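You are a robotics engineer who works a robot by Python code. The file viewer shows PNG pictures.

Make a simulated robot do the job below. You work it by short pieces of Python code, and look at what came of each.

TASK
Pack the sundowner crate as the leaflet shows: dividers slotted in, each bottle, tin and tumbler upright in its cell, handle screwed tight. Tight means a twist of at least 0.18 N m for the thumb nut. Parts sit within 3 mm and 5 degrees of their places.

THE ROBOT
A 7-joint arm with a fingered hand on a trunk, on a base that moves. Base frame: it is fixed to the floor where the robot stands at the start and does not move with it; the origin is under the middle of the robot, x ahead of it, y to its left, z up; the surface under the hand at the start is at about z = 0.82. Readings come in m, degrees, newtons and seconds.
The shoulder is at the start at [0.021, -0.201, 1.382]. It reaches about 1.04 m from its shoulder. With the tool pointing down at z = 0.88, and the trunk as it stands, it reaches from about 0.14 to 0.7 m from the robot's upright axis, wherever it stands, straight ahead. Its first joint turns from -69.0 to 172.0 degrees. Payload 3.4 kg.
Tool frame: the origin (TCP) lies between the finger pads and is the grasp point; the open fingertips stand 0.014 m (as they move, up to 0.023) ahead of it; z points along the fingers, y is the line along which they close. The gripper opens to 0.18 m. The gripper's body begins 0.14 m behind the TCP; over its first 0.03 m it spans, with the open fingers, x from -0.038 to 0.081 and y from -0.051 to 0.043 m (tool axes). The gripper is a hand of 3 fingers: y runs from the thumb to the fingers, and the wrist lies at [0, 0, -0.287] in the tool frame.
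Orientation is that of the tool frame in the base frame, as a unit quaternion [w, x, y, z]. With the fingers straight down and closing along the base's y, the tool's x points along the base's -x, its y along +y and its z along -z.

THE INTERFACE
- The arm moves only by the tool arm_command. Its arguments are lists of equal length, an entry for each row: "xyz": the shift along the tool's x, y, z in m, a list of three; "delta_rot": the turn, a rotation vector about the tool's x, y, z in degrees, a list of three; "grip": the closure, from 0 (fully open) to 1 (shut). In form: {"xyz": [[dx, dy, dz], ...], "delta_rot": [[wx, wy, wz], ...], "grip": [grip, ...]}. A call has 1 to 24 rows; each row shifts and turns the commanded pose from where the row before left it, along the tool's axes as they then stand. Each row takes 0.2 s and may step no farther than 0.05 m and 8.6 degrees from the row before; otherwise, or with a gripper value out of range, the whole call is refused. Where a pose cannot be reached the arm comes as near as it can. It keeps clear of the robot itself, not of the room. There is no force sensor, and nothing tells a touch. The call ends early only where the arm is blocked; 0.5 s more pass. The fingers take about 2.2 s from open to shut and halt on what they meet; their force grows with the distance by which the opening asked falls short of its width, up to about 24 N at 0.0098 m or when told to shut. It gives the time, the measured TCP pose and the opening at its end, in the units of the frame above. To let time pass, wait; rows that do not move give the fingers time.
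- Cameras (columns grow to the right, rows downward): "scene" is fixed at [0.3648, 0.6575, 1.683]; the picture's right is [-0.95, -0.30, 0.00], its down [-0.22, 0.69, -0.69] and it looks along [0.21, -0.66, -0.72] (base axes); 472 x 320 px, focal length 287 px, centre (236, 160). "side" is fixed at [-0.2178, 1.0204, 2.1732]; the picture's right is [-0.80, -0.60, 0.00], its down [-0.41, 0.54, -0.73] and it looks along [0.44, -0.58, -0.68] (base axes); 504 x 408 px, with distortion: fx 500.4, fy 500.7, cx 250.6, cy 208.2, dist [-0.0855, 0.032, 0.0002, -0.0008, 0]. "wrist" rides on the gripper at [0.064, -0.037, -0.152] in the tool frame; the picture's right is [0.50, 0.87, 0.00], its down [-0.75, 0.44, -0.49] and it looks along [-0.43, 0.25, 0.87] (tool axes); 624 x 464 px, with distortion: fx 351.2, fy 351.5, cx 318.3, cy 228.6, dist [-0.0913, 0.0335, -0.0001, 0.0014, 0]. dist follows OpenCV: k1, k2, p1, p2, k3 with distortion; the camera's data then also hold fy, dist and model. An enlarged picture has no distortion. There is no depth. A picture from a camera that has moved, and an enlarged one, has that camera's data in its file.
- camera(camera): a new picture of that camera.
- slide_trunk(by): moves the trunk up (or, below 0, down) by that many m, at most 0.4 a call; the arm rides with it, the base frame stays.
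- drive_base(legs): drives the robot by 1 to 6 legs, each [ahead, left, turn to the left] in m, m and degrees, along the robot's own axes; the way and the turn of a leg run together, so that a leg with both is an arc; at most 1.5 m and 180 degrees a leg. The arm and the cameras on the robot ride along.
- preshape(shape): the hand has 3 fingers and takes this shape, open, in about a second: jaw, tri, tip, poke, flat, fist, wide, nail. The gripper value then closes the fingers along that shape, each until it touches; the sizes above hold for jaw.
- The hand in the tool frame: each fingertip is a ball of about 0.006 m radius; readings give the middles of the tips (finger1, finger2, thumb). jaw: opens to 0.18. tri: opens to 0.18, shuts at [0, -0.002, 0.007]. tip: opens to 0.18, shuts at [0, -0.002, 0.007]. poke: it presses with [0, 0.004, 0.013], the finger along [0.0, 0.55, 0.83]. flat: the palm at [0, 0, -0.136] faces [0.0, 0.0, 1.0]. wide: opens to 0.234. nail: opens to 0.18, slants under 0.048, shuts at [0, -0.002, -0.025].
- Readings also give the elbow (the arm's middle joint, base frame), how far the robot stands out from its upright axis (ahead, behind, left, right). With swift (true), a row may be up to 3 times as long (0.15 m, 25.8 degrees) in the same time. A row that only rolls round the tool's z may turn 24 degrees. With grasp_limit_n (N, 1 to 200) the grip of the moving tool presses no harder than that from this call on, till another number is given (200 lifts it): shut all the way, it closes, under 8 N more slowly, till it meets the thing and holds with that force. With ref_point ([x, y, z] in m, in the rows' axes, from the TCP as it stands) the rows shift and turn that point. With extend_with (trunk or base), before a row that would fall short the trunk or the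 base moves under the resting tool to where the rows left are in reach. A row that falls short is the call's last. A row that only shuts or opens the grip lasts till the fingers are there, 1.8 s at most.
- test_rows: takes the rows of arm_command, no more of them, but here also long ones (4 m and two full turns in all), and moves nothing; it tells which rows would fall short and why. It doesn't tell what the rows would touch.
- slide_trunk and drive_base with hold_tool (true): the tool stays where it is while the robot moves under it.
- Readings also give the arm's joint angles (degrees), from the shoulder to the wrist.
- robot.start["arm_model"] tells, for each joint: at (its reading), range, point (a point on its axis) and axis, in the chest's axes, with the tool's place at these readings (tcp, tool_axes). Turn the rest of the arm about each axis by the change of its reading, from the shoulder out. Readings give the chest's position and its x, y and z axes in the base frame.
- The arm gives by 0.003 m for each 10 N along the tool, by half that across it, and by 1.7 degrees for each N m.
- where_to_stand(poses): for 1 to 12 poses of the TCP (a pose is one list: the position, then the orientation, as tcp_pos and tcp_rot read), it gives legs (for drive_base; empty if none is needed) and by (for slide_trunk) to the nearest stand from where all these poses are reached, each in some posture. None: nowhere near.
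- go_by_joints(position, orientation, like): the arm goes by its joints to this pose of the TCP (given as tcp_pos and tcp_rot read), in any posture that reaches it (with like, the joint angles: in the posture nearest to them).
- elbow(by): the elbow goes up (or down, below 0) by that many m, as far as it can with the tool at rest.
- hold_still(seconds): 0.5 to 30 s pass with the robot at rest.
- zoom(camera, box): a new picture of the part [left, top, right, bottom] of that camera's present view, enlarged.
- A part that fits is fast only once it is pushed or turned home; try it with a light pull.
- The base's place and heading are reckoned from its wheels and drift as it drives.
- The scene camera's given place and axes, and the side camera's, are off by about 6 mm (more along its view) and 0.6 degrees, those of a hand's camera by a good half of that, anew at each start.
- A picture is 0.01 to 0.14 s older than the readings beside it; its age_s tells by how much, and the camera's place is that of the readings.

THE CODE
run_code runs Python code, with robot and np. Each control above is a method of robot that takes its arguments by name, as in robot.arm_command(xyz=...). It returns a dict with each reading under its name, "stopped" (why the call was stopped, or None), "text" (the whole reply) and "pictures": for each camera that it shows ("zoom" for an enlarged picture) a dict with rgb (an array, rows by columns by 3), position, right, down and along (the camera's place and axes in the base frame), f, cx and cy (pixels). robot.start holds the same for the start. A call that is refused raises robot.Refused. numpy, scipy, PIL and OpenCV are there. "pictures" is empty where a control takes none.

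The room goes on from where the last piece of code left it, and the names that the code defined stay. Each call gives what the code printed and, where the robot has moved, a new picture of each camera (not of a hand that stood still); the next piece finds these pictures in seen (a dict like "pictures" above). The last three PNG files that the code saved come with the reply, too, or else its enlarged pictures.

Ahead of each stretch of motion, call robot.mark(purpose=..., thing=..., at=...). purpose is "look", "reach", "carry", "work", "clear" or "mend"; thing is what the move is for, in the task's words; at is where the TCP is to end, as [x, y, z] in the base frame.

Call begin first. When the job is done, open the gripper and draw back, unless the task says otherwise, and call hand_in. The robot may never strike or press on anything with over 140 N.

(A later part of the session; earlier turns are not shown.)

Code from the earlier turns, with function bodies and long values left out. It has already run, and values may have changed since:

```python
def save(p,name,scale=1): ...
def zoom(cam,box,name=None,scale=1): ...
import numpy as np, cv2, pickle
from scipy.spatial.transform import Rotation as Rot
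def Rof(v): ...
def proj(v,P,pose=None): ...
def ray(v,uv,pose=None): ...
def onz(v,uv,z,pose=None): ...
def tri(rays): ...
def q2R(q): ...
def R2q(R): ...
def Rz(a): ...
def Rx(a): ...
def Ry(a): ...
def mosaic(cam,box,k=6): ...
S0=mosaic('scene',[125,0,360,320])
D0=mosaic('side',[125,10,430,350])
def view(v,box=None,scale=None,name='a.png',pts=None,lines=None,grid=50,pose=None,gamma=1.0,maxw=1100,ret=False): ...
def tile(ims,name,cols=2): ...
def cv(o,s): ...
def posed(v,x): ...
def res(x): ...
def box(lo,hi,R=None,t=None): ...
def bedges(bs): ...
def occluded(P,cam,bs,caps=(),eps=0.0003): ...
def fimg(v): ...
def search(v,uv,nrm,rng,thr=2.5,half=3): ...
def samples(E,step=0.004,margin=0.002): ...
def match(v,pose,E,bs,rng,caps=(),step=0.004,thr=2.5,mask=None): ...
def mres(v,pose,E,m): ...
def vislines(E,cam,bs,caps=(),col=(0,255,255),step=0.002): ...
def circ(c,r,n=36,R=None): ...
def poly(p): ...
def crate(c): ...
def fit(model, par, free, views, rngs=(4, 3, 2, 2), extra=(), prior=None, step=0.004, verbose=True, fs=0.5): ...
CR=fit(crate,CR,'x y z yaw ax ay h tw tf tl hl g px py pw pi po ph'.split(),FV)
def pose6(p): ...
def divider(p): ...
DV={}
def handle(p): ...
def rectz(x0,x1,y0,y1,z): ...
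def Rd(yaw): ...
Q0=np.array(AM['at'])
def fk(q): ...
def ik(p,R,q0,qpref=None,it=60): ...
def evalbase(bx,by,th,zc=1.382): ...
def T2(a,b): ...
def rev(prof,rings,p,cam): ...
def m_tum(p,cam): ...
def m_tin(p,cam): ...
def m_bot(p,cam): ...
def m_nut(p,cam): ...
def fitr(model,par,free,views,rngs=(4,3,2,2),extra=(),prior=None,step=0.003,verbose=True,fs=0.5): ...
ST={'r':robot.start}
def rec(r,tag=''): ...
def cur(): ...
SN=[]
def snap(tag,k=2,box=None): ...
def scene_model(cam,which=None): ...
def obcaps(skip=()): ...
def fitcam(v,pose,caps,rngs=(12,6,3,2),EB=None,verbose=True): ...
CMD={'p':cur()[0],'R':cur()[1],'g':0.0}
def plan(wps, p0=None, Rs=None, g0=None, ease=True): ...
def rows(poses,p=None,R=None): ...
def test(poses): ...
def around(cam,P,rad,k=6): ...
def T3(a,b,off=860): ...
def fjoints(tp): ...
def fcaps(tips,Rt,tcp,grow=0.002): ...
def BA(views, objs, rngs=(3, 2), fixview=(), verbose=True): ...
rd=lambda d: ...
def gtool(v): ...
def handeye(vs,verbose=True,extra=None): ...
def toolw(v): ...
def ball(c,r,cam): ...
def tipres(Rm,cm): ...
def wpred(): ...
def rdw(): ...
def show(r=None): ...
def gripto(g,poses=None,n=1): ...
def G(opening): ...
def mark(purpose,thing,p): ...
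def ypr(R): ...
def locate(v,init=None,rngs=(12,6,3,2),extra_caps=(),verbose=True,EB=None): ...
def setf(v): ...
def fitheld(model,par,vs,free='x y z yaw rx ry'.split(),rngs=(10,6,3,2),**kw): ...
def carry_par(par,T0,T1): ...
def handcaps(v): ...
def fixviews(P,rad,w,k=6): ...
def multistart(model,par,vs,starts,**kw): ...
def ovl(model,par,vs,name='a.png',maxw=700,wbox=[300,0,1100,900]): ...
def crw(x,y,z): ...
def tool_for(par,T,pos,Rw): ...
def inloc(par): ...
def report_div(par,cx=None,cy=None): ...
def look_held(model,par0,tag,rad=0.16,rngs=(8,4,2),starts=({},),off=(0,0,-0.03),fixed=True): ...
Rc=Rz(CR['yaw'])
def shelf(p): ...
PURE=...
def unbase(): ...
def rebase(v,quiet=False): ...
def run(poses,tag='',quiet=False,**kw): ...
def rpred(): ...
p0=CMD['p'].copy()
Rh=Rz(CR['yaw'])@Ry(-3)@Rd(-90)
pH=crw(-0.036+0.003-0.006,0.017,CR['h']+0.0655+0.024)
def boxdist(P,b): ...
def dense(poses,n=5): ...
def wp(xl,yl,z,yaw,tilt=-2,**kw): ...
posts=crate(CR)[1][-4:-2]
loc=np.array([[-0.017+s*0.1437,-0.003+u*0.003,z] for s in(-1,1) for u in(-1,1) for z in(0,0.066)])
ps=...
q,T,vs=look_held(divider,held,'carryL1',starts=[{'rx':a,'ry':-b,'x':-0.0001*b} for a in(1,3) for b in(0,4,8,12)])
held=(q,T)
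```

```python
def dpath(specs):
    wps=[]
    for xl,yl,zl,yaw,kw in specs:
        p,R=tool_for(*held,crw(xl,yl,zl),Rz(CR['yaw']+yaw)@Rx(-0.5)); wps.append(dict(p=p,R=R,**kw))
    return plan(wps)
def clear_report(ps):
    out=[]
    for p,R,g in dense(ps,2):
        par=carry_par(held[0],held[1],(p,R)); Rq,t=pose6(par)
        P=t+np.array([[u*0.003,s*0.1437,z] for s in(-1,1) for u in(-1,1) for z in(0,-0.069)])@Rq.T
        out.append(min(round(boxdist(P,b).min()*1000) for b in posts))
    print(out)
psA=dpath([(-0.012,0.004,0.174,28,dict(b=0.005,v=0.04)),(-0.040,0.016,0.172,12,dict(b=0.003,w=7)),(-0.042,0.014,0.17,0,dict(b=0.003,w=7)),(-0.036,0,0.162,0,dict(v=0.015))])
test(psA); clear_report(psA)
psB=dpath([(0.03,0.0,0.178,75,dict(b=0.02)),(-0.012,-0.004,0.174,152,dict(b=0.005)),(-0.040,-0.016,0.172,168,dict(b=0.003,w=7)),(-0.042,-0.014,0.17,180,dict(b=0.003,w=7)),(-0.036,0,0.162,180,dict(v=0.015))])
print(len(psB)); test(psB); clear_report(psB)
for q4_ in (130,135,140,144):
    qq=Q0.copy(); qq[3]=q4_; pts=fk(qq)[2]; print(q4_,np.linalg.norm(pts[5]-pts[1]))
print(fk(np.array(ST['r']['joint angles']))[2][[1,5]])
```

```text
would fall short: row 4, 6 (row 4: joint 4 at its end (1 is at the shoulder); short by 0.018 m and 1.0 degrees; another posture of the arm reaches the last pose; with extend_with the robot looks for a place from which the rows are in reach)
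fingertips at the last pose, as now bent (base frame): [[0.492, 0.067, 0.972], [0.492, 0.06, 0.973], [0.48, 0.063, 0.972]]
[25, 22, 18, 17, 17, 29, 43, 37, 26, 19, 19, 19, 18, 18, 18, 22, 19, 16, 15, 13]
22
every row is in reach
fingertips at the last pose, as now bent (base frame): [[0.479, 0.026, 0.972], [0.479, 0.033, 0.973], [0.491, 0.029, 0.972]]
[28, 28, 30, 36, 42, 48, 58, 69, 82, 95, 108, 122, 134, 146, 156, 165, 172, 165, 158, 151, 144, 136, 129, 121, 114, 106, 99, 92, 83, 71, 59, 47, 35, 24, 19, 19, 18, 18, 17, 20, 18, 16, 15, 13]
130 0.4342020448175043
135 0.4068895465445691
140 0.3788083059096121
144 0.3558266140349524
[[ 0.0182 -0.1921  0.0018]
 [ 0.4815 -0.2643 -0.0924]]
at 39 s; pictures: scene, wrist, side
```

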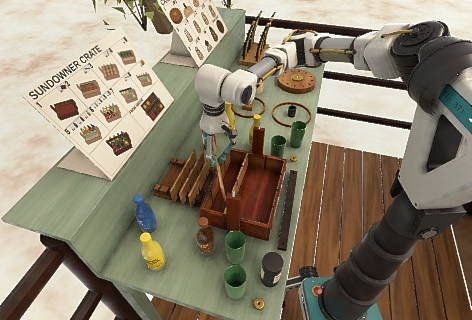

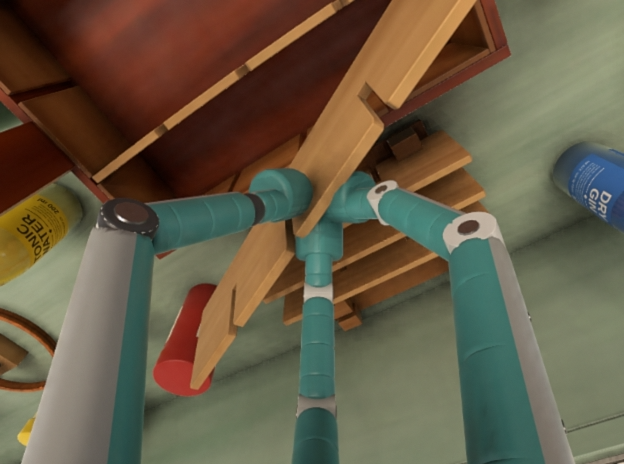

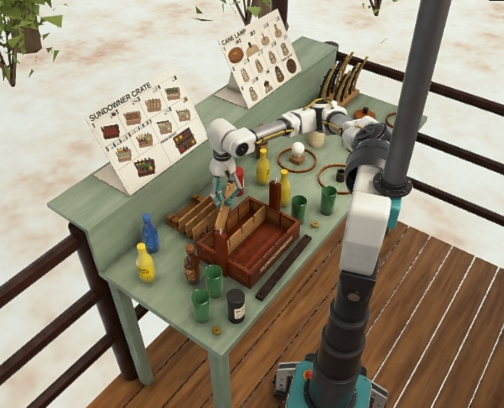

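```python
r=run(psB,'hoverL1')
q,T,vs=look_held(divider,held,'hoverL1',starts=[{'rx':a} for a in(0,1.5,3)]); held=(q,T)
report_div(q); ovl(divider,q,vs)
```

```text
t 43.9 tcp(world) [0.4835 0.0282 0.9836] yaw/tilt (91.73, [-9.96, 2.39]) open 0.0063 stopped None
  q [49.8, 71.3, -66.3, 136.8, 80.9, -87.7, -98.9] tips [[0.0024, 0.0029, 0.0069], [-0.0033, 0.0027, 0.0072], [0.0003, -0.0095, 0.005]] chest z 1.382
  rows 22 read-commanded mm [-0.32  1.63 -0.37] deg [-0.17 -0.03  0.22]
 n 1020 / 1255 med 0.42 dR deg [-0.108  0.022  0.21 ] dc mm [-1.44  1.1   0.36]
  n/med px: [(392, 0.25), (466, 0.13), (449, 0.37)]
   {'x': (0.4845, 0.0), 'y': (0.0468, 0.0), 'z': (0.9886, 0.0), 'yaw': (-179.5674, 0.0071), 'rx': (0.615, 0.0182), 'ry': (-0.1292, 0.0171)}
  slip in hand: {'x': 0.33, 'y': 0.42, 'z': 0.6, 'yaw': -0.34, 'rx': 1.01, 'ry': -0.11}
  tool (vision) [0.4819 0.0287 0.983 ] (91.68, [-9.91, 2.25]) minus commanded: mm [-1.91  2.13 -0.9 ] deg [-0.32 -0.08  0.18]
   end- bottom [-37.32 143.97  92.42] top [-37.16 144.7  161.28]
   end+ bottom [ -37.95 -143.31   95.51] top [ -37.79 -142.57  164.36]
   centre bottom [-37.64   0.33  93.97] angles [179.87   0.61  -0.13]
at 44 s; pictures: scene, wrist, side, a.png
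```

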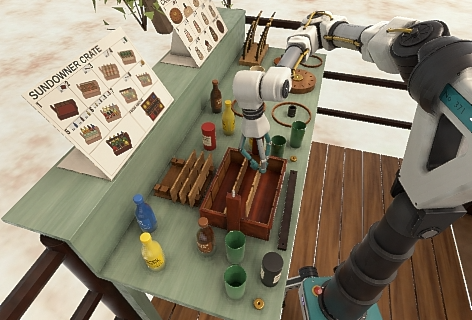

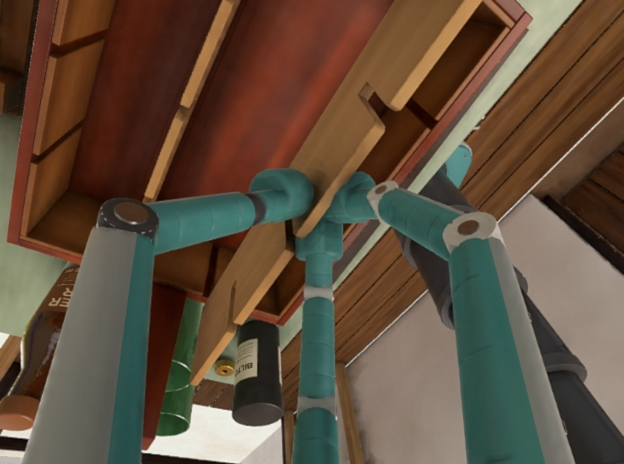

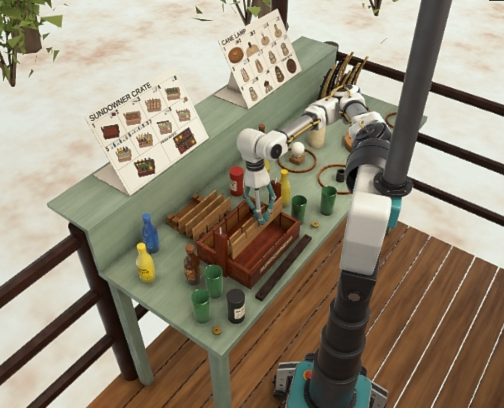

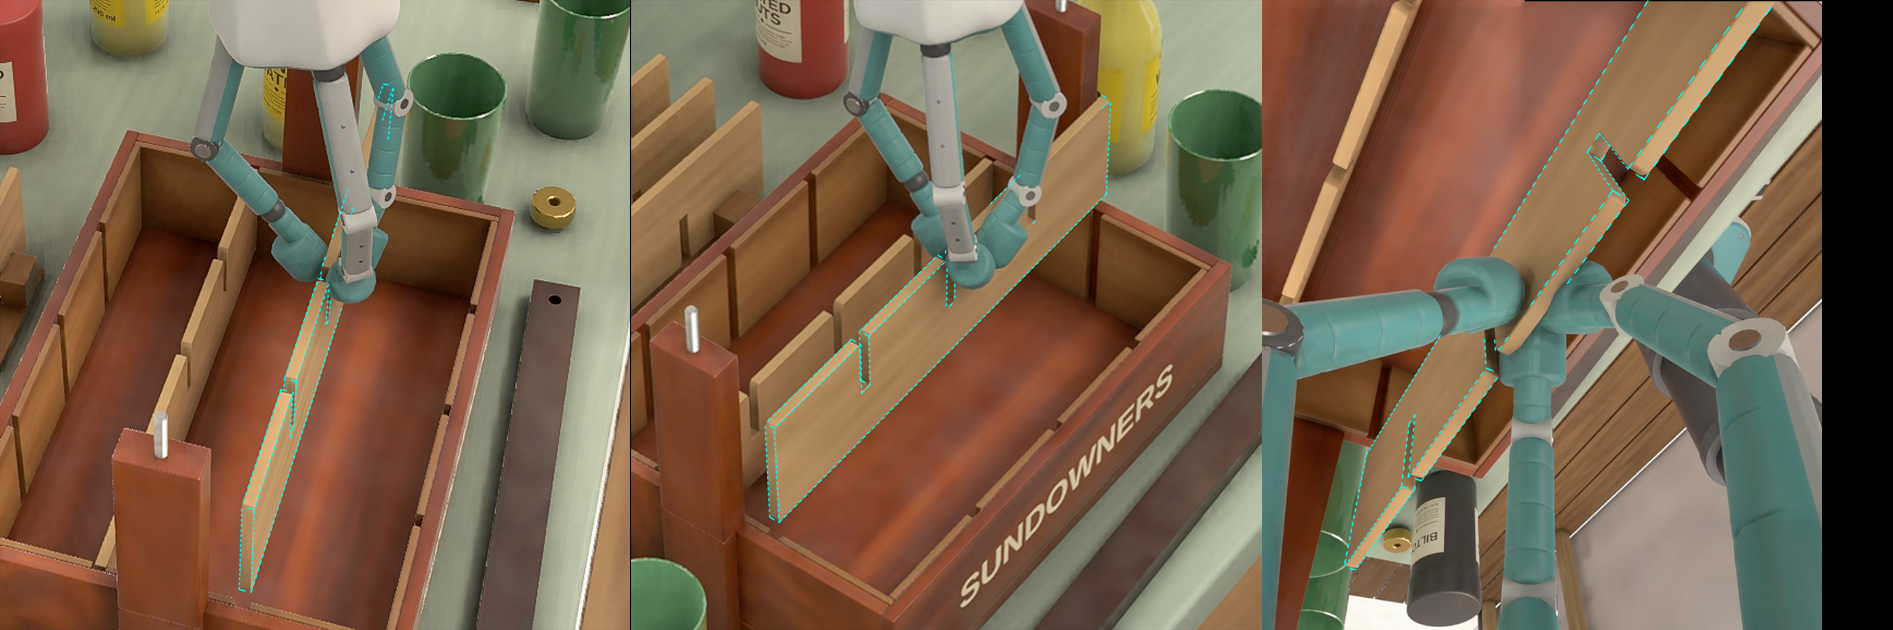

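```python
c2=fit(crate,CR,'x y z yaw'.split(),[(v,v['pose'],v['caps']) for v in vs[:2]],extra=list(divider(q)[1])+list(divider(DV['L2'])[1]))
qa=fitheld(divider,q,vs[:2],rngs=(3,2)); report_div(qa)
qb=fitheld(divider,q,vs[2:],rngs=(3,2)); report_div(qb)
w=vs[2]; E,B=scene_model(None); B=B+list(divider(q)[1])
view(w,[0,0,1300,900],name='a.png',pose=w['pose'],lines=vislines(E,w['pose'][1],B,w['caps']),scale=1.25,gamma=0.7,grid=0)
```

```text
n/med px: [(1041, 0.34), (1008, 0.3)]
   {'x': (0.5218, 0.0), 'y': (0.0463, 0.0), 'z': (0.826, 0.0001), 'yaw': (0.5575, 0.0072)}
  n/med px: [(391, 0.1), (463, 0.12)]
   {'x': (0.4845, 0.0), 'y': (0.0471, 0.0001), 'z': (0.9886, 0.0001), 'yaw': (-179.5732, 0.0154), 'rx': (0.6526, 0.0416), 'ry': (-0.2705, 0.0237)}
   end- bottom [-37.41 144.21  92.35] top [-37.08 144.99 161.2 ]
   end+ bottom [ -38.07 -143.07   95.62] top [ -37.74 -142.28  164.47]
   centre bottom [-37.74   0.57  93.99] angles [179.87   0.65  -0.27]
  n/med px: [(453, 0.38)]
   {'x': (0.4839, 0.0001), 'y': (0.0469, 0.0), 'z': (0.9876, 0.0001), 'yaw': (-179.6564, 0.0217), 'rx': (0.4453, 0.0601), 'ry': (0.1495, 0.0285)}
   end- bottom [-37.29 144.32  91.88] top [-37.47 144.86 160.74]
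   end+ bottom [ -38.37 -142.96   94.11] top [ -38.55 -142.42  162.97]
   centre bottom [-37.83   0.68  93.  ] angles [179.79   0.45   0.15]
at 44 s; pictures: a.png
```

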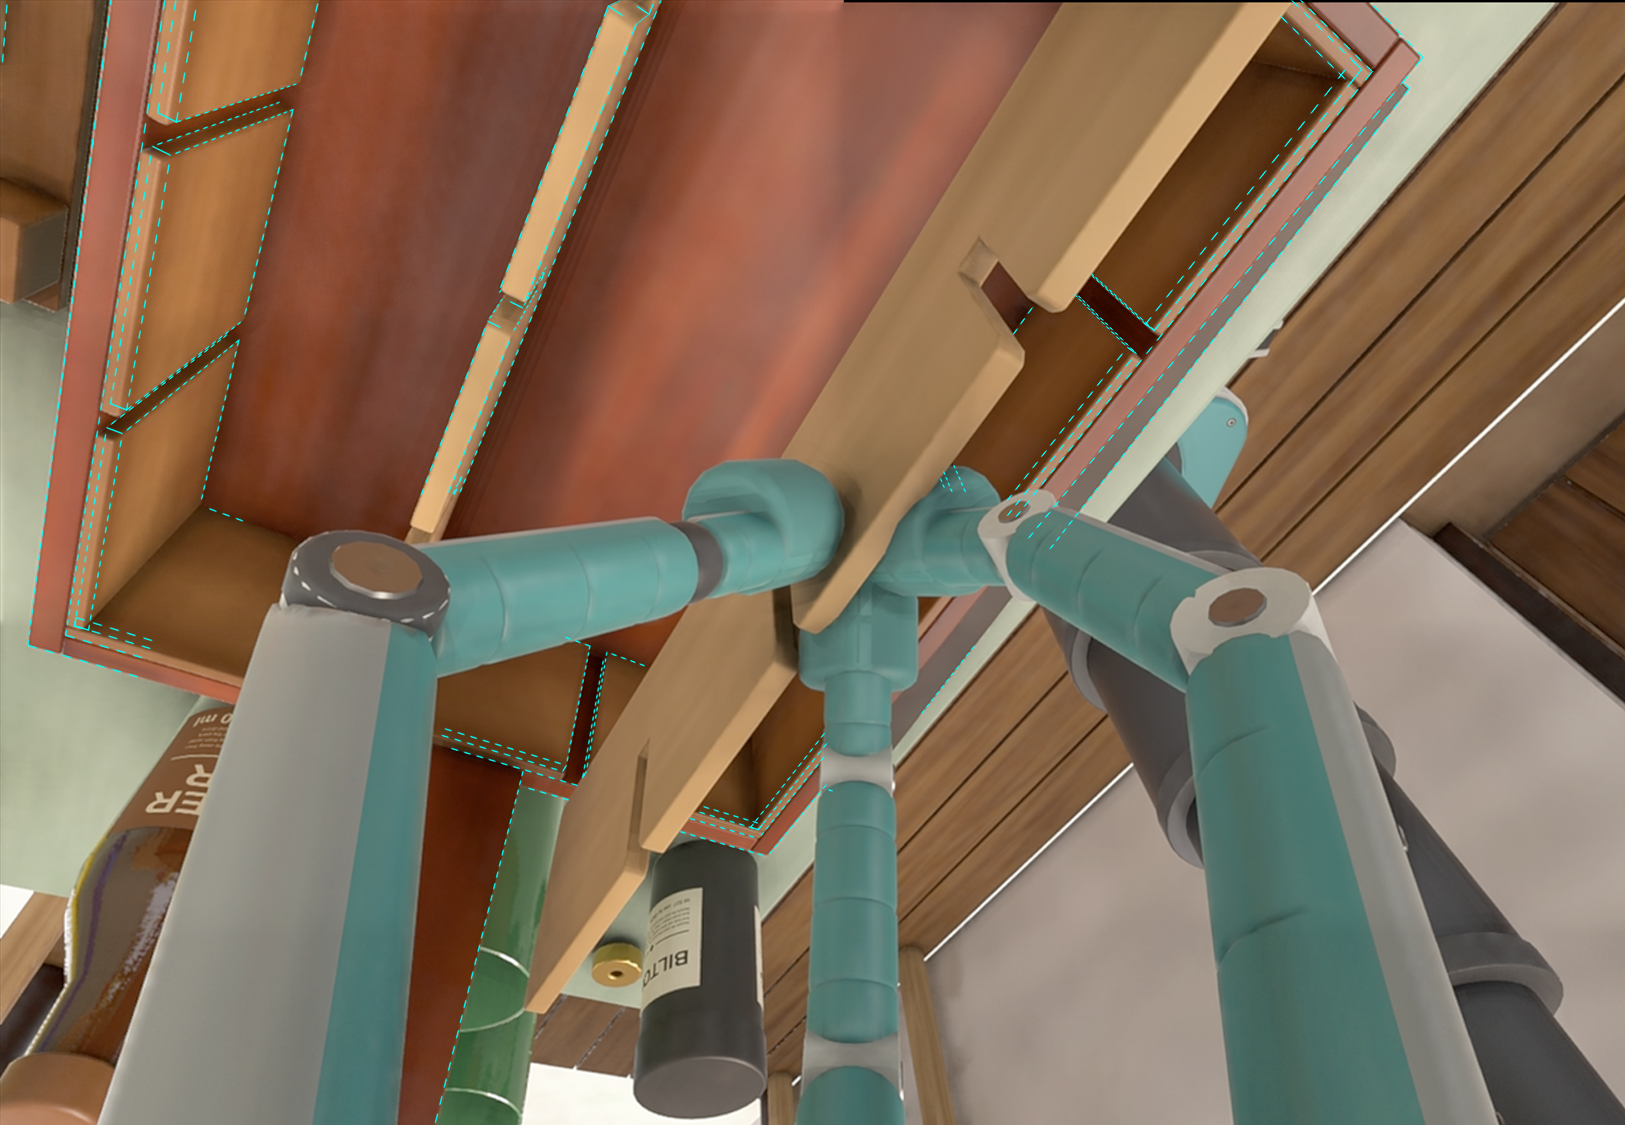

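```python
def BAcrate(views,free,rngs=(3,2,2)):
    for rng in rngs:
        E0,B0=crate(CR)
        M=[match(v,v['pose'],E0,list(B0)+v['occ'],rng,v['caps'],step=0.003) for v in views]
        n=6*len(views)+len(free)
        for it in range(4):
            E0=crate(CR)[0]; Es=[crate({**CR,k:CR[k]+1e-5})[0] for k in free]
            H=np.eye(n)*0.02; g=np.zeros(n); med=[]
            for i,(v,m) in enumerate(zip(views,M)):
                R,c=v['pose']; r=mres(v,(R,c),E0,m); Jc=[]
                for k in range(6):
                    x=np.zeros(6); x[k]=0.01
                    Jc.append((mres(v,(Rot.from_rotvec(x[:3]*0.002).as_matrix()@R,c+x[3:]*0.001),E0,m)-r)*100*(0 if v.get('fix') else 1))
                J=np.array(Jc+[(mres(v,(R,c),E1,m)-r)*100 for E1 in Es]).T
                wt=1/(1+(r/0.5)**2); ix=np.r_[6*i:6*i+6,6*len(views):n]
                H[np.ix_(ix,ix)]+=J.T@(J*wt[:,None]); g[ix]+=J.T@(wt*r); med.append((len(r),round(float(np.median(np.abs(r))),2)))
            dx=-np.linalg.solve(H,g)
            for i,v in enumerate(views):
                x=dx[6*i:6*i+6]; R,c=v['pose']; v['pose']=(Rot.from_rotvec(x[:3]*0.002).as_matrix()@R,c+x[3:]*0.001)
            for k,d_ in zip(free,dx[6*len(views):]): CR[k]+=float(d_)*0.001
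    print(med); print(rd(CR))
tags={v['tag']:v for v in SN}
vv=[]
for v in (S0,D0): v['occ']=[]; v['fix']=True; vv.append(v)
for t in ('standA','way1','hoverL2','rimL2','inL2','hoverL1','carryL1'):
    v=dict(tags[t]); p,R=toolw(v)
    v['occ']=[] if t in('standA','way1') else [box((-0.175,-0.02,-0.02),(0.135,0.006,0.075),R,p)]
    if t.endswith('L1'): v['occ']+=divider(DV['L2'])[1]
    vv.append(v)
CRold=dict(CR)
for hl in (0.0749,0.0765,0.078):
    CR.update(CRold); CR['hl']=hl; v2=[dict(v) for v in vv]; BAcrate(v2,'ax h tw tf tl hl g px py pw pi po ph'.split())
v=v2[-2]; view(v,[0,0,400,600],name='a.png',pose=v['pose'],lines=vislines(crate(CR)[0],v['pose'][1],crate(CR)[1],v['caps']),scale=2,gamma=0.7,grid=0)
z=zoom('wrist',[10,20,114,97],'b.png',1.6)
```

```text
[(2089, 0.27), (1860, 0.26), (1184, 0.34), (730, 0.18), (749, 0.35), (752, 0.37), (753, 0.36), (708, 0.42), (398, 0.23)]
{'x': 0.5219, 'y': 0.0461, 'z': 0.8258, 'yaw': 0.5583, 'ax': 0.1166, 'ay': 0.1526, 'h': 0.0791, 'tw': 0.008, 'tf': 0.0094, 'tl': 0.0034, 'hl': 0.0751, 'g': 0.0072, 'px': 0.0718, 'py': 0.0719, 'pw': 0.0197, 'pi': 0.1454, 'po': 0.1626, 'ph': 0.1985, 'sy': 0.1535, 'sh': 0.2236}
[(2057, 0.3), (1793, 0.3), (1206, 0.26), (771, 0.23), (746, 0.32), (745, 0.31), (769, 0.35), (681, 0.35), (391, 0.23)]
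{'x': 0.5219, 'y': 0.0461, 'z': 0.8258, 'yaw': 0.5583, 'ax': 0.1167, 'ay': 0.1526, 'h': 0.0792, 'tw': 0.008, 'tf': 0.0098, 'tl': 0.0035, 'hl': 0.0766, 'g': 0.0072, 'px': 0.0718, 'py': 0.0719, 'pw': 0.0197, 'pi': 0.1454, 'po': 0.1626, 'ph': 0.1985, 'sy': 0.1535, 'sh': 0.2236}
[(2222, 0.24), (2165, 0.25), (1273, 0.2), (785, 0.27), (921, 0.23), (925, 0.22), (951, 0.24), (873, 0.31), (461, 0.23)]
{'x': 0.5219, 'y': 0.0461, 'z': 0.8258, 'yaw': 0.5583, 'ax': 0.1166, 'ay': 0.1526, 'h': 0.0791, 'tw': 0.0081, 'tf': 0.0099, 'tl': 0.0036, 'hl': 0.0791, 'g': 0.0072, 'px': 0.0718, 'py': 0.0718, 'pw': 0.0197, 'pi': 0.1454, 'po': 0.1626, 'ph': 0.1985, 'sy': 0.1535, 'sh': 0.2236}
at 44 s; pictures: a.png, b.png
```

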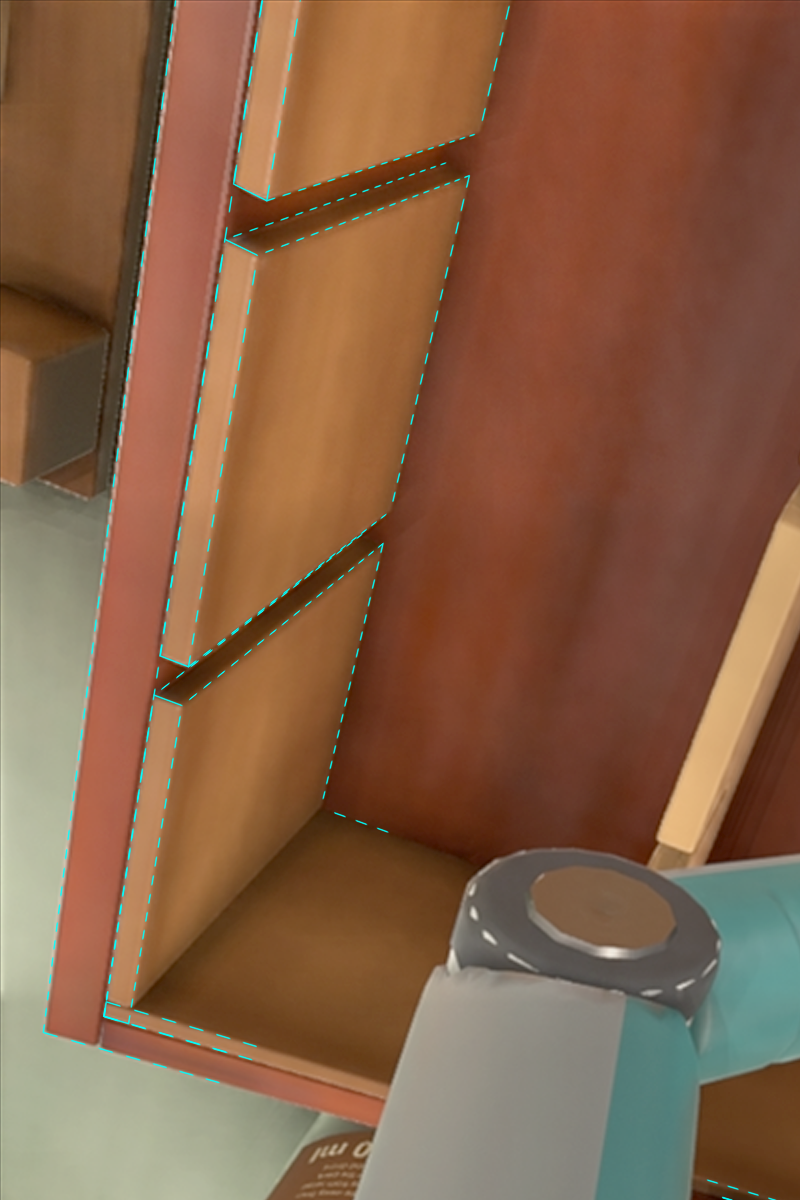

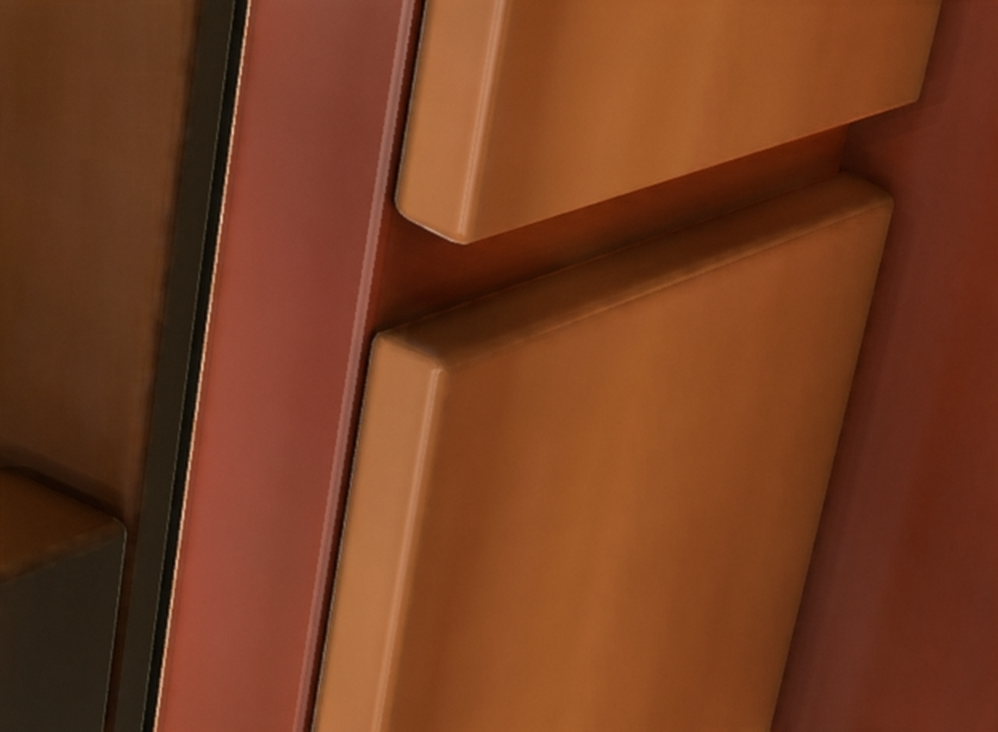

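```python
E,B=scene_model(None)
locate(w,init=w['pose'],rngs=(3,2),EB=(E,B+list(divider(q)[1])))
q=fitheld(divider,q,vs,rngs=(3,2)); T=toolw(w); rebase(w); held=(q,T); report_div(q)
def goto_div(xl,yl,zb,yaw,rx=0.0,v=0.006,tag='',dp=(0,0,0)):
    global q,T,vs,held
    pT,RT=tool_for(*held,crw(xl,yl,zb+held[0]['H']),Rz(CR['yaw']+yaw)@Rx(rx))
    r=run(plan([dict(p=pT+np.array(dp),R=RT,v=v)]),tag,quiet=True)
    q,T,vs=look_held(divider,held,tag); held=(q,T); report_div(q); ovl(divider,q,vs,maxw=560)
goto_div(-0.0359,0,0.0812,180,rx=-0.15,tag='rimL1')
```

```text
n 1186 / 1235 med 0.26 dR deg [-0.02   0.033  0.012] dc mm [ 0.14  0.22 -0.08]
  n/med px: [(390, 0.23), (464, 0.13), (452, 0.37)]
   {'x': (0.4845, 0.0), 'y': (0.0469, 0.0), 'z': (0.9885, 0.0), 'yaw': (-179.564, 0.0071), 'rx': (0.6149, 0.0184), 'ry': (-0.1481, 0.017)}
  tool (vision) [0.482  0.0289 0.983 ] (91.69, [-9.94, 2.23]) minus commanded: mm [-1.86  2.29 -0.97] deg [-0.34 -0.04  0.2 ]
   end- bottom [-37.32 144.09  92.35] top [-37.14 144.82 161.2 ]
   end+ bottom [ -37.93 -143.19   95.43] top [ -37.75 -142.45  164.28]
   centre bottom [-37.62   0.45  93.89] angles [179.88   0.61  -0.15]
 n 1201 / 1265 med 0.27 dR deg [-0.099 -0.065 -0.131] dc mm [ 0.52 -0.64  0.14]
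  n/med px: [(391, 0.27), (454, 0.13), (453, 0.38)]
   {'x': (0.4869, 0.0), 'y': (0.0451, 0.0), 'z': (0.9756, 0.0), 'yaw': (-179.5924, 0.0074), 'rx': (0.055, 0.0184), 'ry': (0.081, 0.0174)}
  slip in hand: {'x': -0.04, 'y': 0.08, 'z': -0.09, 'yaw': -0.02, 'rx': 0.11, 'ry': 0.02}
  tool (vision) [0.4844 0.0271 0.97  ] (91.75, [-9.74, 2.88]) minus commanded: mm [-1.    1.49 -1.02] deg [-0.44 -0.11  0.06]
   end- bottom [-34.59 142.93  80.88] top [-34.69 142.99 149.73]
   end+ bottom [ -35.35 -144.37   81.15] top [ -35.44 -144.3   150.01]
   centre bottom [-34.97  -0.72  81.02] angles [179.85   0.05   0.08]
at 45 s; pictures: scene, wrist, side, a.png
```

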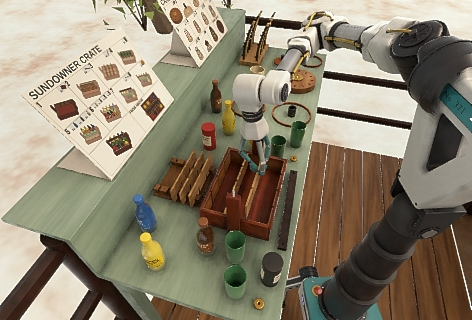

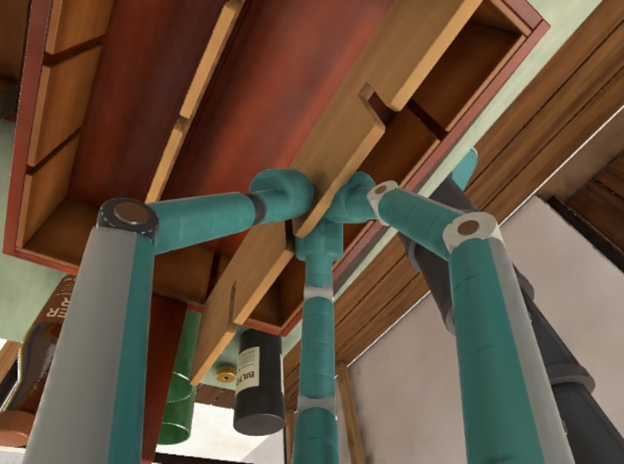

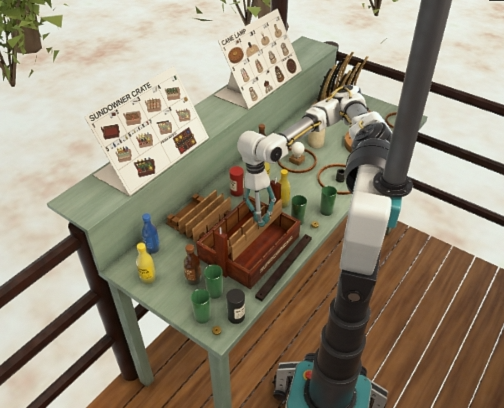

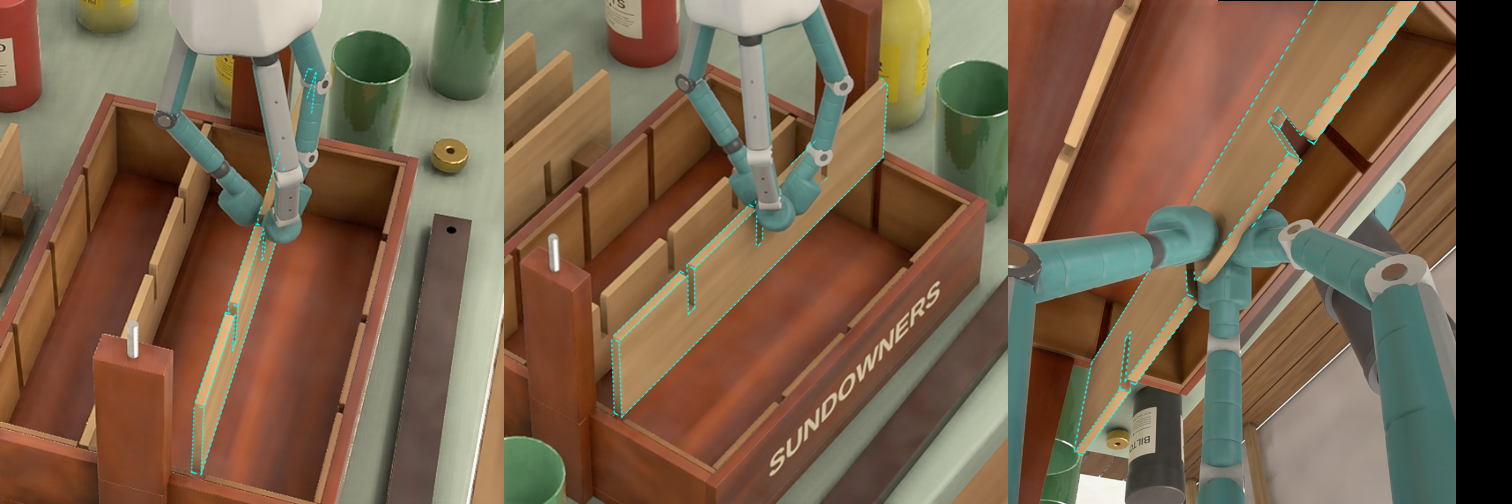

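```python
goto_div(-0.0359,0,0.0802,180,rx=-0.1,tag='rimL1b')
qa=fitheld(divider,q,vs[:2],rngs=(3,2),verbose=False); report_div(qa)
qb=fitheld(divider,q,vs[2:],free='x y z yaw rx ry T H'.split(),rngs=(3,2)); report_div(qb)
```

```text
n 1216 / 1296 med 0.3 dR deg [-0.166 -0.084 -0.11 ] dc mm [-0.87  0.64 -0.1 ]
  n/med px: [(392, 0.22), (451, 0.12), (454, 0.4)]
   {'x': (0.4856, 0.0), 'y': (0.0461, 0.0), 'z': (0.9744, 0.0), 'yaw': (-179.553, 0.0072), 'rx': (0.0121, 0.0186), 'ry': (0.0683, 0.0169)}
  slip in hand: {'x': 0.02, 'y': -0.04, 'z': 0.08, 'yaw': -0.0, 'rx': -0.06, 'ry': -0.01}
  tool (vision) [0.4831 0.0281 0.9687] (91.78, [-9.74, 2.86]) minus commanded: mm [-1.53  1.85 -1.44] deg [-0.61 -0.19 -0.05]
   end- bottom [-36.02 143.98  79.79] top [-36.1  143.99 148.65]
   end+ bottom [ -36.58 -143.31   79.85] top [ -36.66 -143.3   148.71]
   centre bottom [-36.3    0.33  79.82] angles [179.89   0.01   0.07]
   end- bottom [-36.09 144.21  79.73] top [-36.02 144.28 148.58]
   end+ bottom [ -36.7  -143.08   80.  ] top [ -36.63 -143.02  148.85]
   centre bottom [-36.39   0.56  79.86] angles [179.88   0.05  -0.06]
  n/med px: [(456, 0.1)]
   {'x': (0.4855, 0.0001), 'y': (0.046, 0.0), 'z': (0.9745, 0.0001), 'yaw': (-179.6169, 0.0229), 'rx': (-0.0769, 0.0545), 'ry': (-0.1376, 0.0934), 'T': (0.0055, 0.0), 'H': (0.0708, 0.0004)}
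   end- bottom [-36.16 144.05  78.12] top [-35.99 143.95 148.97]
   end+ bottom [ -37.04 -143.25   77.74] top [ -36.87 -143.34  148.59]
   centre bottom [-36.6    0.4   77.93] angles [179.82  -0.08  -0.14]
at 46 s; pictures: scene, wrist, side, a.png
```

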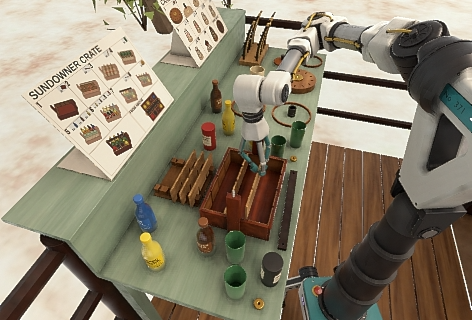

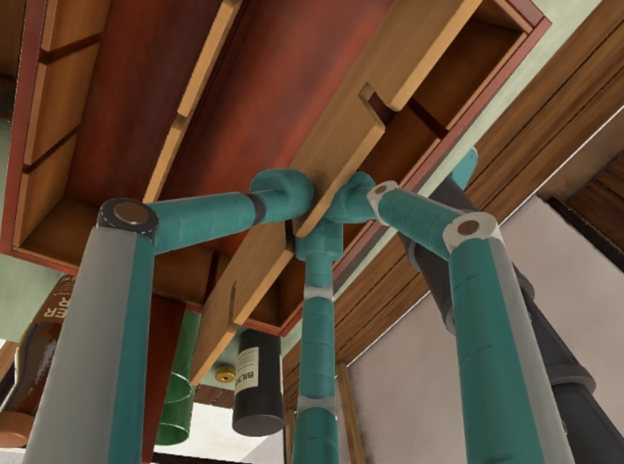

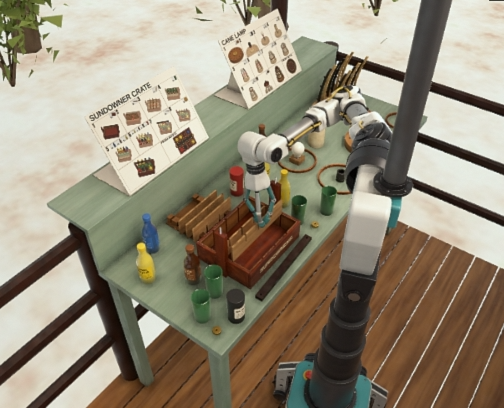

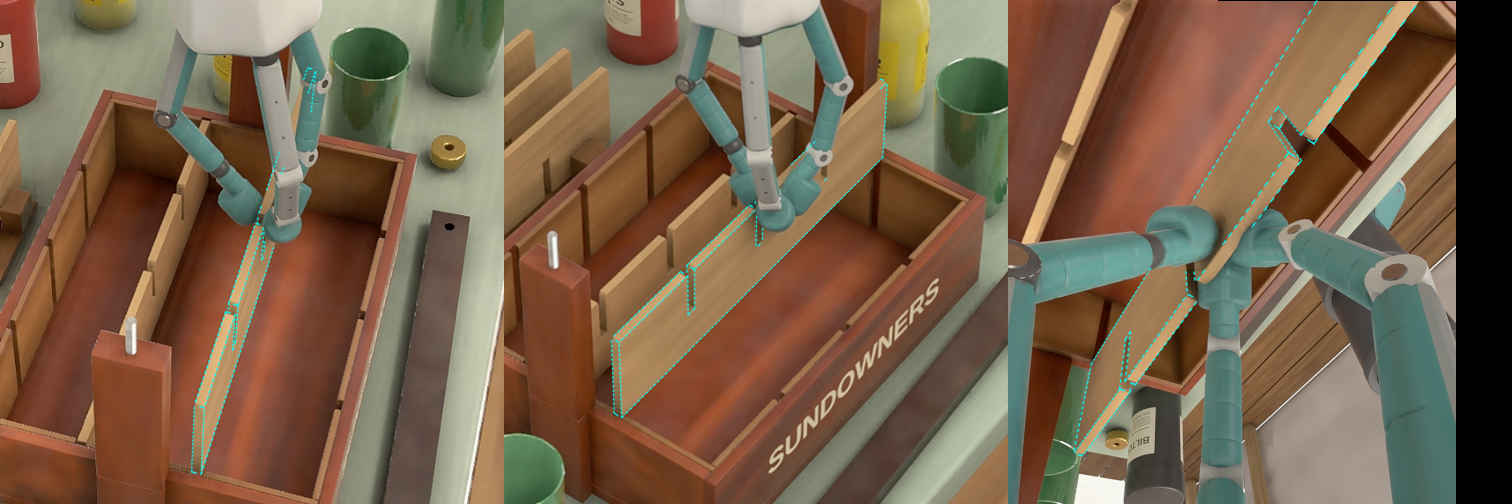

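```python
mark('work','long divider',crw(-0.039,-0.017,0.073))
goto_div(-0.0362,0.0002,0.068,180,rx=-0.05,v=0.005,tag='inL1')
```

```text
n 1178 / 1252 med 0.3 dR deg [-0.091 -0.057 -0.132] dc mm [ 0.15 -0.07 -0.2 ]
  n/med px: [(383, 0.27), (436, 0.12), (449, 0.43)]
   {'x': (0.4862, 0.0), 'y': (0.0458, 0.0), 'z': (0.9621, 0.0), 'yaw': (-179.5641, 0.0075), 'rx': (0.0414, 0.0194), 'ry': (0.0733, 0.0184)}
  slip in hand: {'x': -0.06, 'y': 0.03, 'z': -0.06, 'yaw': 0.01, 'rx': 0.0, 'ry': 0.02}
  tool (vision) [0.4838 0.0278 0.9565] (91.76, [-9.75, 2.84]) minus commanded: mm [-1.04  1.58 -1.82] deg [-0.7  -0.25 -0.18]
   end- bottom [-35.38 143.69  67.42] top [-35.47 143.74 136.28]
   end+ bottom [ -35.99 -143.61   67.63] top [ -36.08 -143.56  136.49]
   centre bottom [-35.69   0.04  67.53] angles [179.88   0.04   0.07]
at 47 s; pictures: scene, wrist, side, a.png
```

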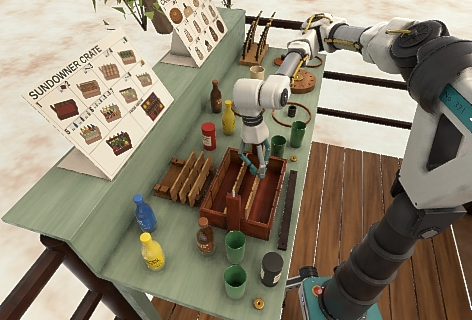

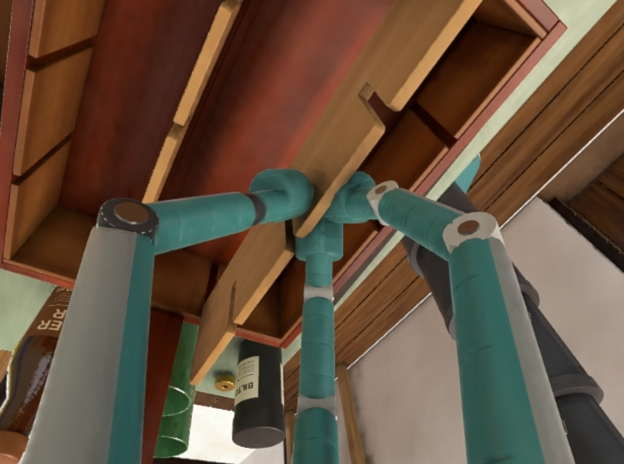

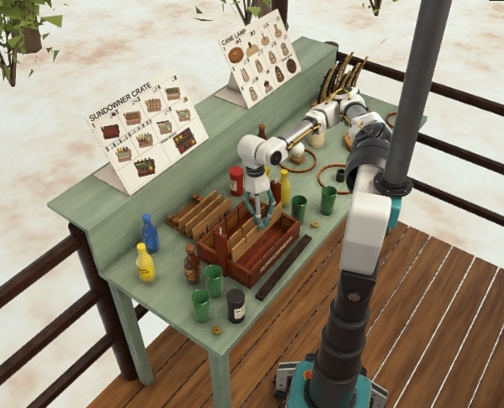

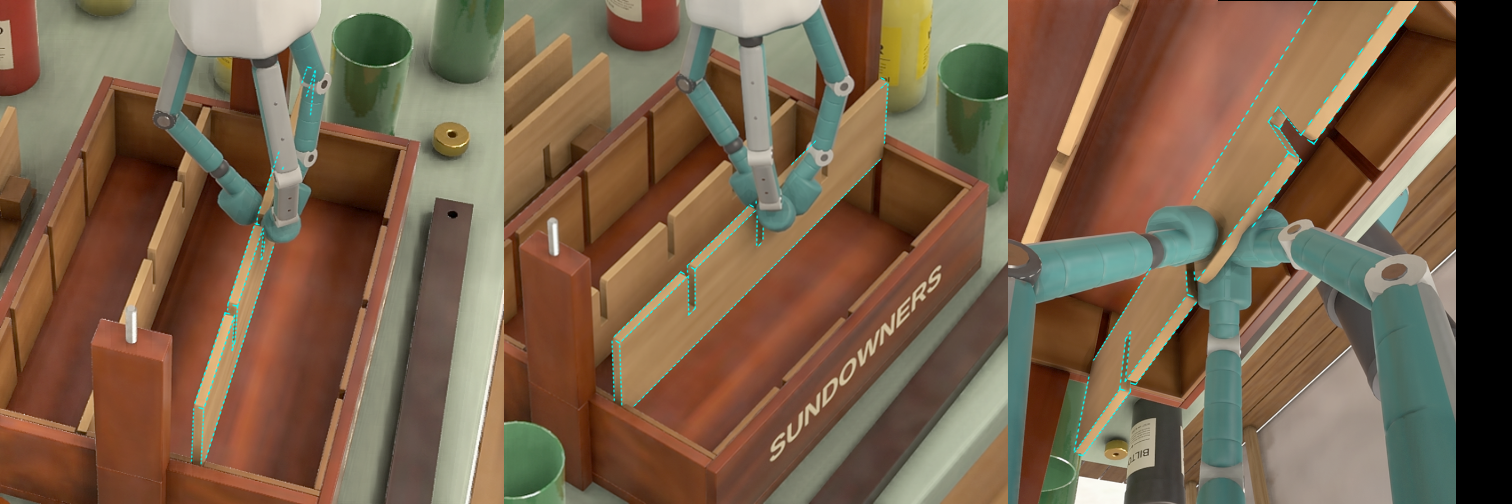

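```python
def rows(poses,p=None,R=None):
    p=CMD['p'] if p is None else p; R=CMD['R'] if R is None else R; X=[];D=[];G_=[]
    Roff=PURE['R']@CMD['R'].T
    for q_,Q,g in poses:
        X.append(((Roff@R).T@(q_-p)).tolist()); D.append(np.degrees(Rot.from_matrix(R.T@Q).as_rotvec()).tolist()); G_.append(g); p,R=q_,Q
    return dict(xyz=X,delta_rot=D,grip=G_)
def slide_div(xl,yl,zbs,tag,v=0.007,lim=0.7,gain=0.8):
    global q,T,vs,held
    for zb in zbs:
        R,t=inloc(held[0]); b=R@[0,0,-held[0]['H']]+t; g=R@[0,0,-held[0]['H']*0.7]+t
        d=np.array([gain*(xl-g[0]),gain*(yl-g[1]),zb-b[2]])
        r=run(plan([dict(p=CMD['p']+Rc@d,v=v)]),tag,quiet=True)
        q,T,vs=look_held(divider,held,tag,rngs=(10,5,2)); held=(q,T); report_div(q)
        if abs(q['rx'])>lim: print('canting'); break
    ovl(divider,q,vs,maxw=560)
slide_div(-0.0359,0,[0.050,0.031],'slideL1')
```

```text
n 1017 / 1090 med 0.26 dR deg [-0.015  0.022 -0.009] dc mm [0.6  0.79 0.67]
  n/med px: [(369, 0.22), (415, 0.15), (440, 0.39)]
   {'x': (0.4866, 0.0), 'y': (0.0466, 0.0), 'z': (0.9453, 0.0), 'yaw': (-179.4712, 0.008), 'rx': (0.0104, 0.0194), 'ry': (-0.2055, 0.0191)}
  slip in hand: {'x': -0.0, 'y': 0.01, 'z': -0.01, 'yaw': 0.1, 'rx': -0.05, 'ry': -0.26}
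  tool (vision) [0.4842 0.0285 0.9396] (91.75, [-9.77, 2.83]) minus commanded: mm [-0.49  2.35 -1.14] deg [-0.72 -0.23 -0.19]
   end- bottom [-35.53 144.45  50.63] top [-35.28 144.47 119.49]
   end+ bottom [ -35.68 -142.84   50.68] top [ -35.43 -142.83  119.54]
   centre bottom [-35.6    0.81  50.66] angles [179.97   0.01  -0.21]
 n 874 / 964 med 0.26 dR deg [ 0.002 -0.032  0.06 ] dc mm [-0.15 -0.34  0.26]
  n/med px: [(335, 0.21), (369, 0.13), (453, 0.4)]
   {'x': (0.4861, 0.0), 'y': (0.0456, 0.0), 'z': (0.9258, 0.0), 'yaw': (-179.5719, 0.0079), 'rx': (0.1247, 0.0197), 'ry': (0.0078, 0.0187)}
  slip in hand: {'x': -0.02, 'y': 0.04, 'z': -0.07, 'yaw': -0.16, 'rx': 0.12, 'ry': 0.18}
  tool (vision) [0.4837 0.0275 0.9202] (91.81, [-9.74, 2.82]) minus commanded: mm [-0.64  1.95 -0.91] deg [-0.72 -0.26 -0.13]
   end- bottom [-35.51 143.31  30.85] top [-35.52 143.46  99.71]
   end+ bottom [ -36.16 -143.99   31.47] top [ -36.17 -143.84  100.33]
   centre bottom [-35.84  -0.34  31.16] angles [179.87   0.12   0.01]
at 49 s; pictures: scene, wrist, side, a.png
```

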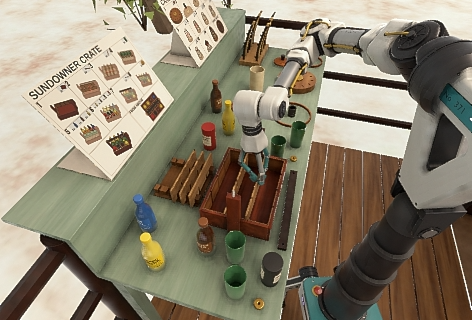

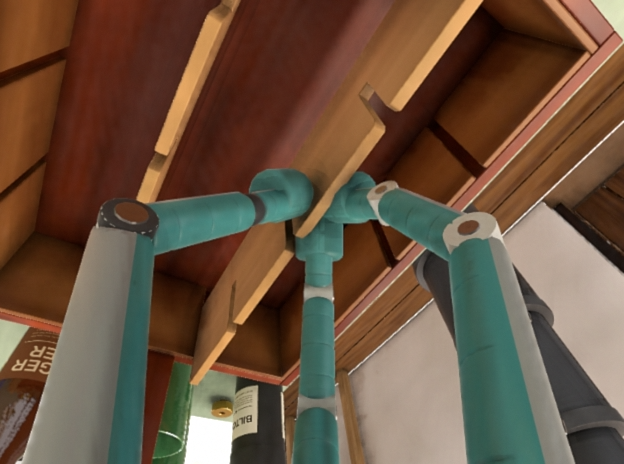

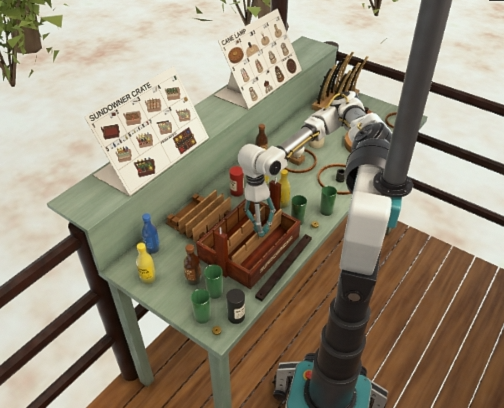

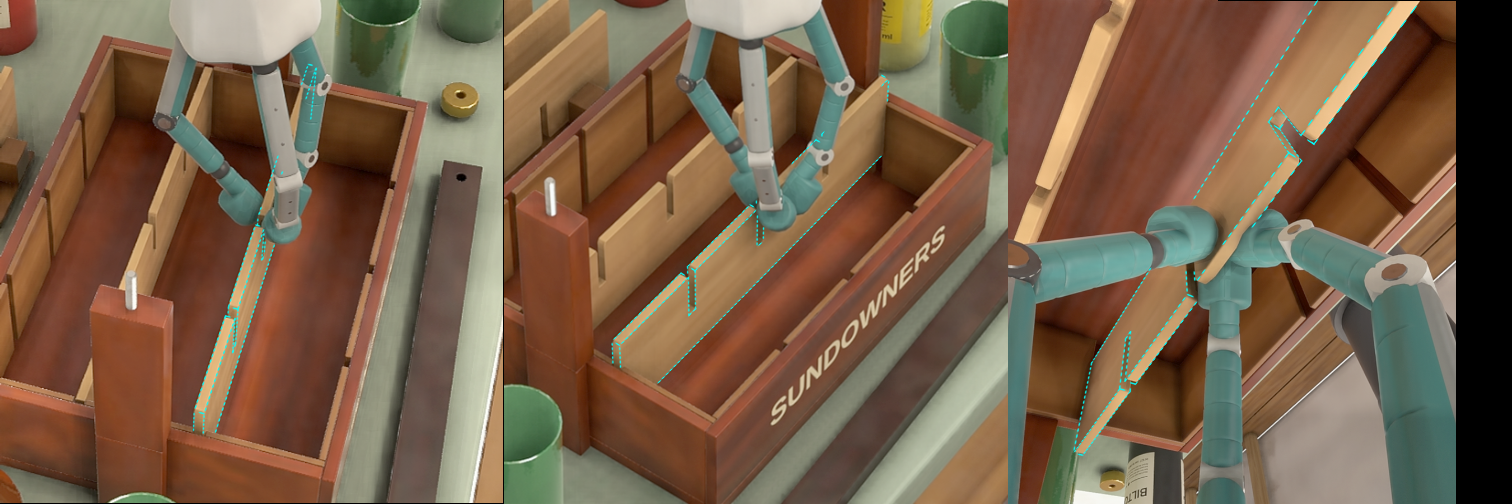

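```python
slide_div(-0.0359,0.0001,[0.0092],'homeL1')
```

```text
n 823 / 911 med 0.25 dR deg [-0.025 -0.012 -0.022] dc mm [-0.17 -0.56  0.84]
  n/med px: [(305, 0.26), (334, 0.14), (451, 0.23)]
   {'x': (0.4859, 0.0), 'y': (0.0452, 0.0), 'z': (0.9047, 0.0), 'yaw': (-179.6408, 0.0074), 'rx': (-0.1087, 0.0189), 'ry': (0.089, 0.0174)}
  slip in hand: {'x': -0.07, 'y': -0.06, 'z': 0.12, 'yaw': -0.05, 'rx': -0.26, 'ry': 0.07}
  tool (vision) [0.4836 0.0272 0.899 ] (91.79, [-9.72, 2.8]) minus commanded: mm [-0.76  1.36 -0.11] deg [-0.74 -0.27 -0.15]
   end- bottom [-35.47 143.26  10.38] top [-35.58 143.13  79.24]
   end+ bottom [ -36.47 -144.03    9.84] top [ -36.57 -144.16   78.69]
   centre bottom [-35.97  -0.38  10.11] angles [179.8   -0.11   0.09]
at 50 s; pictures: scene, wrist, side, a.png
```

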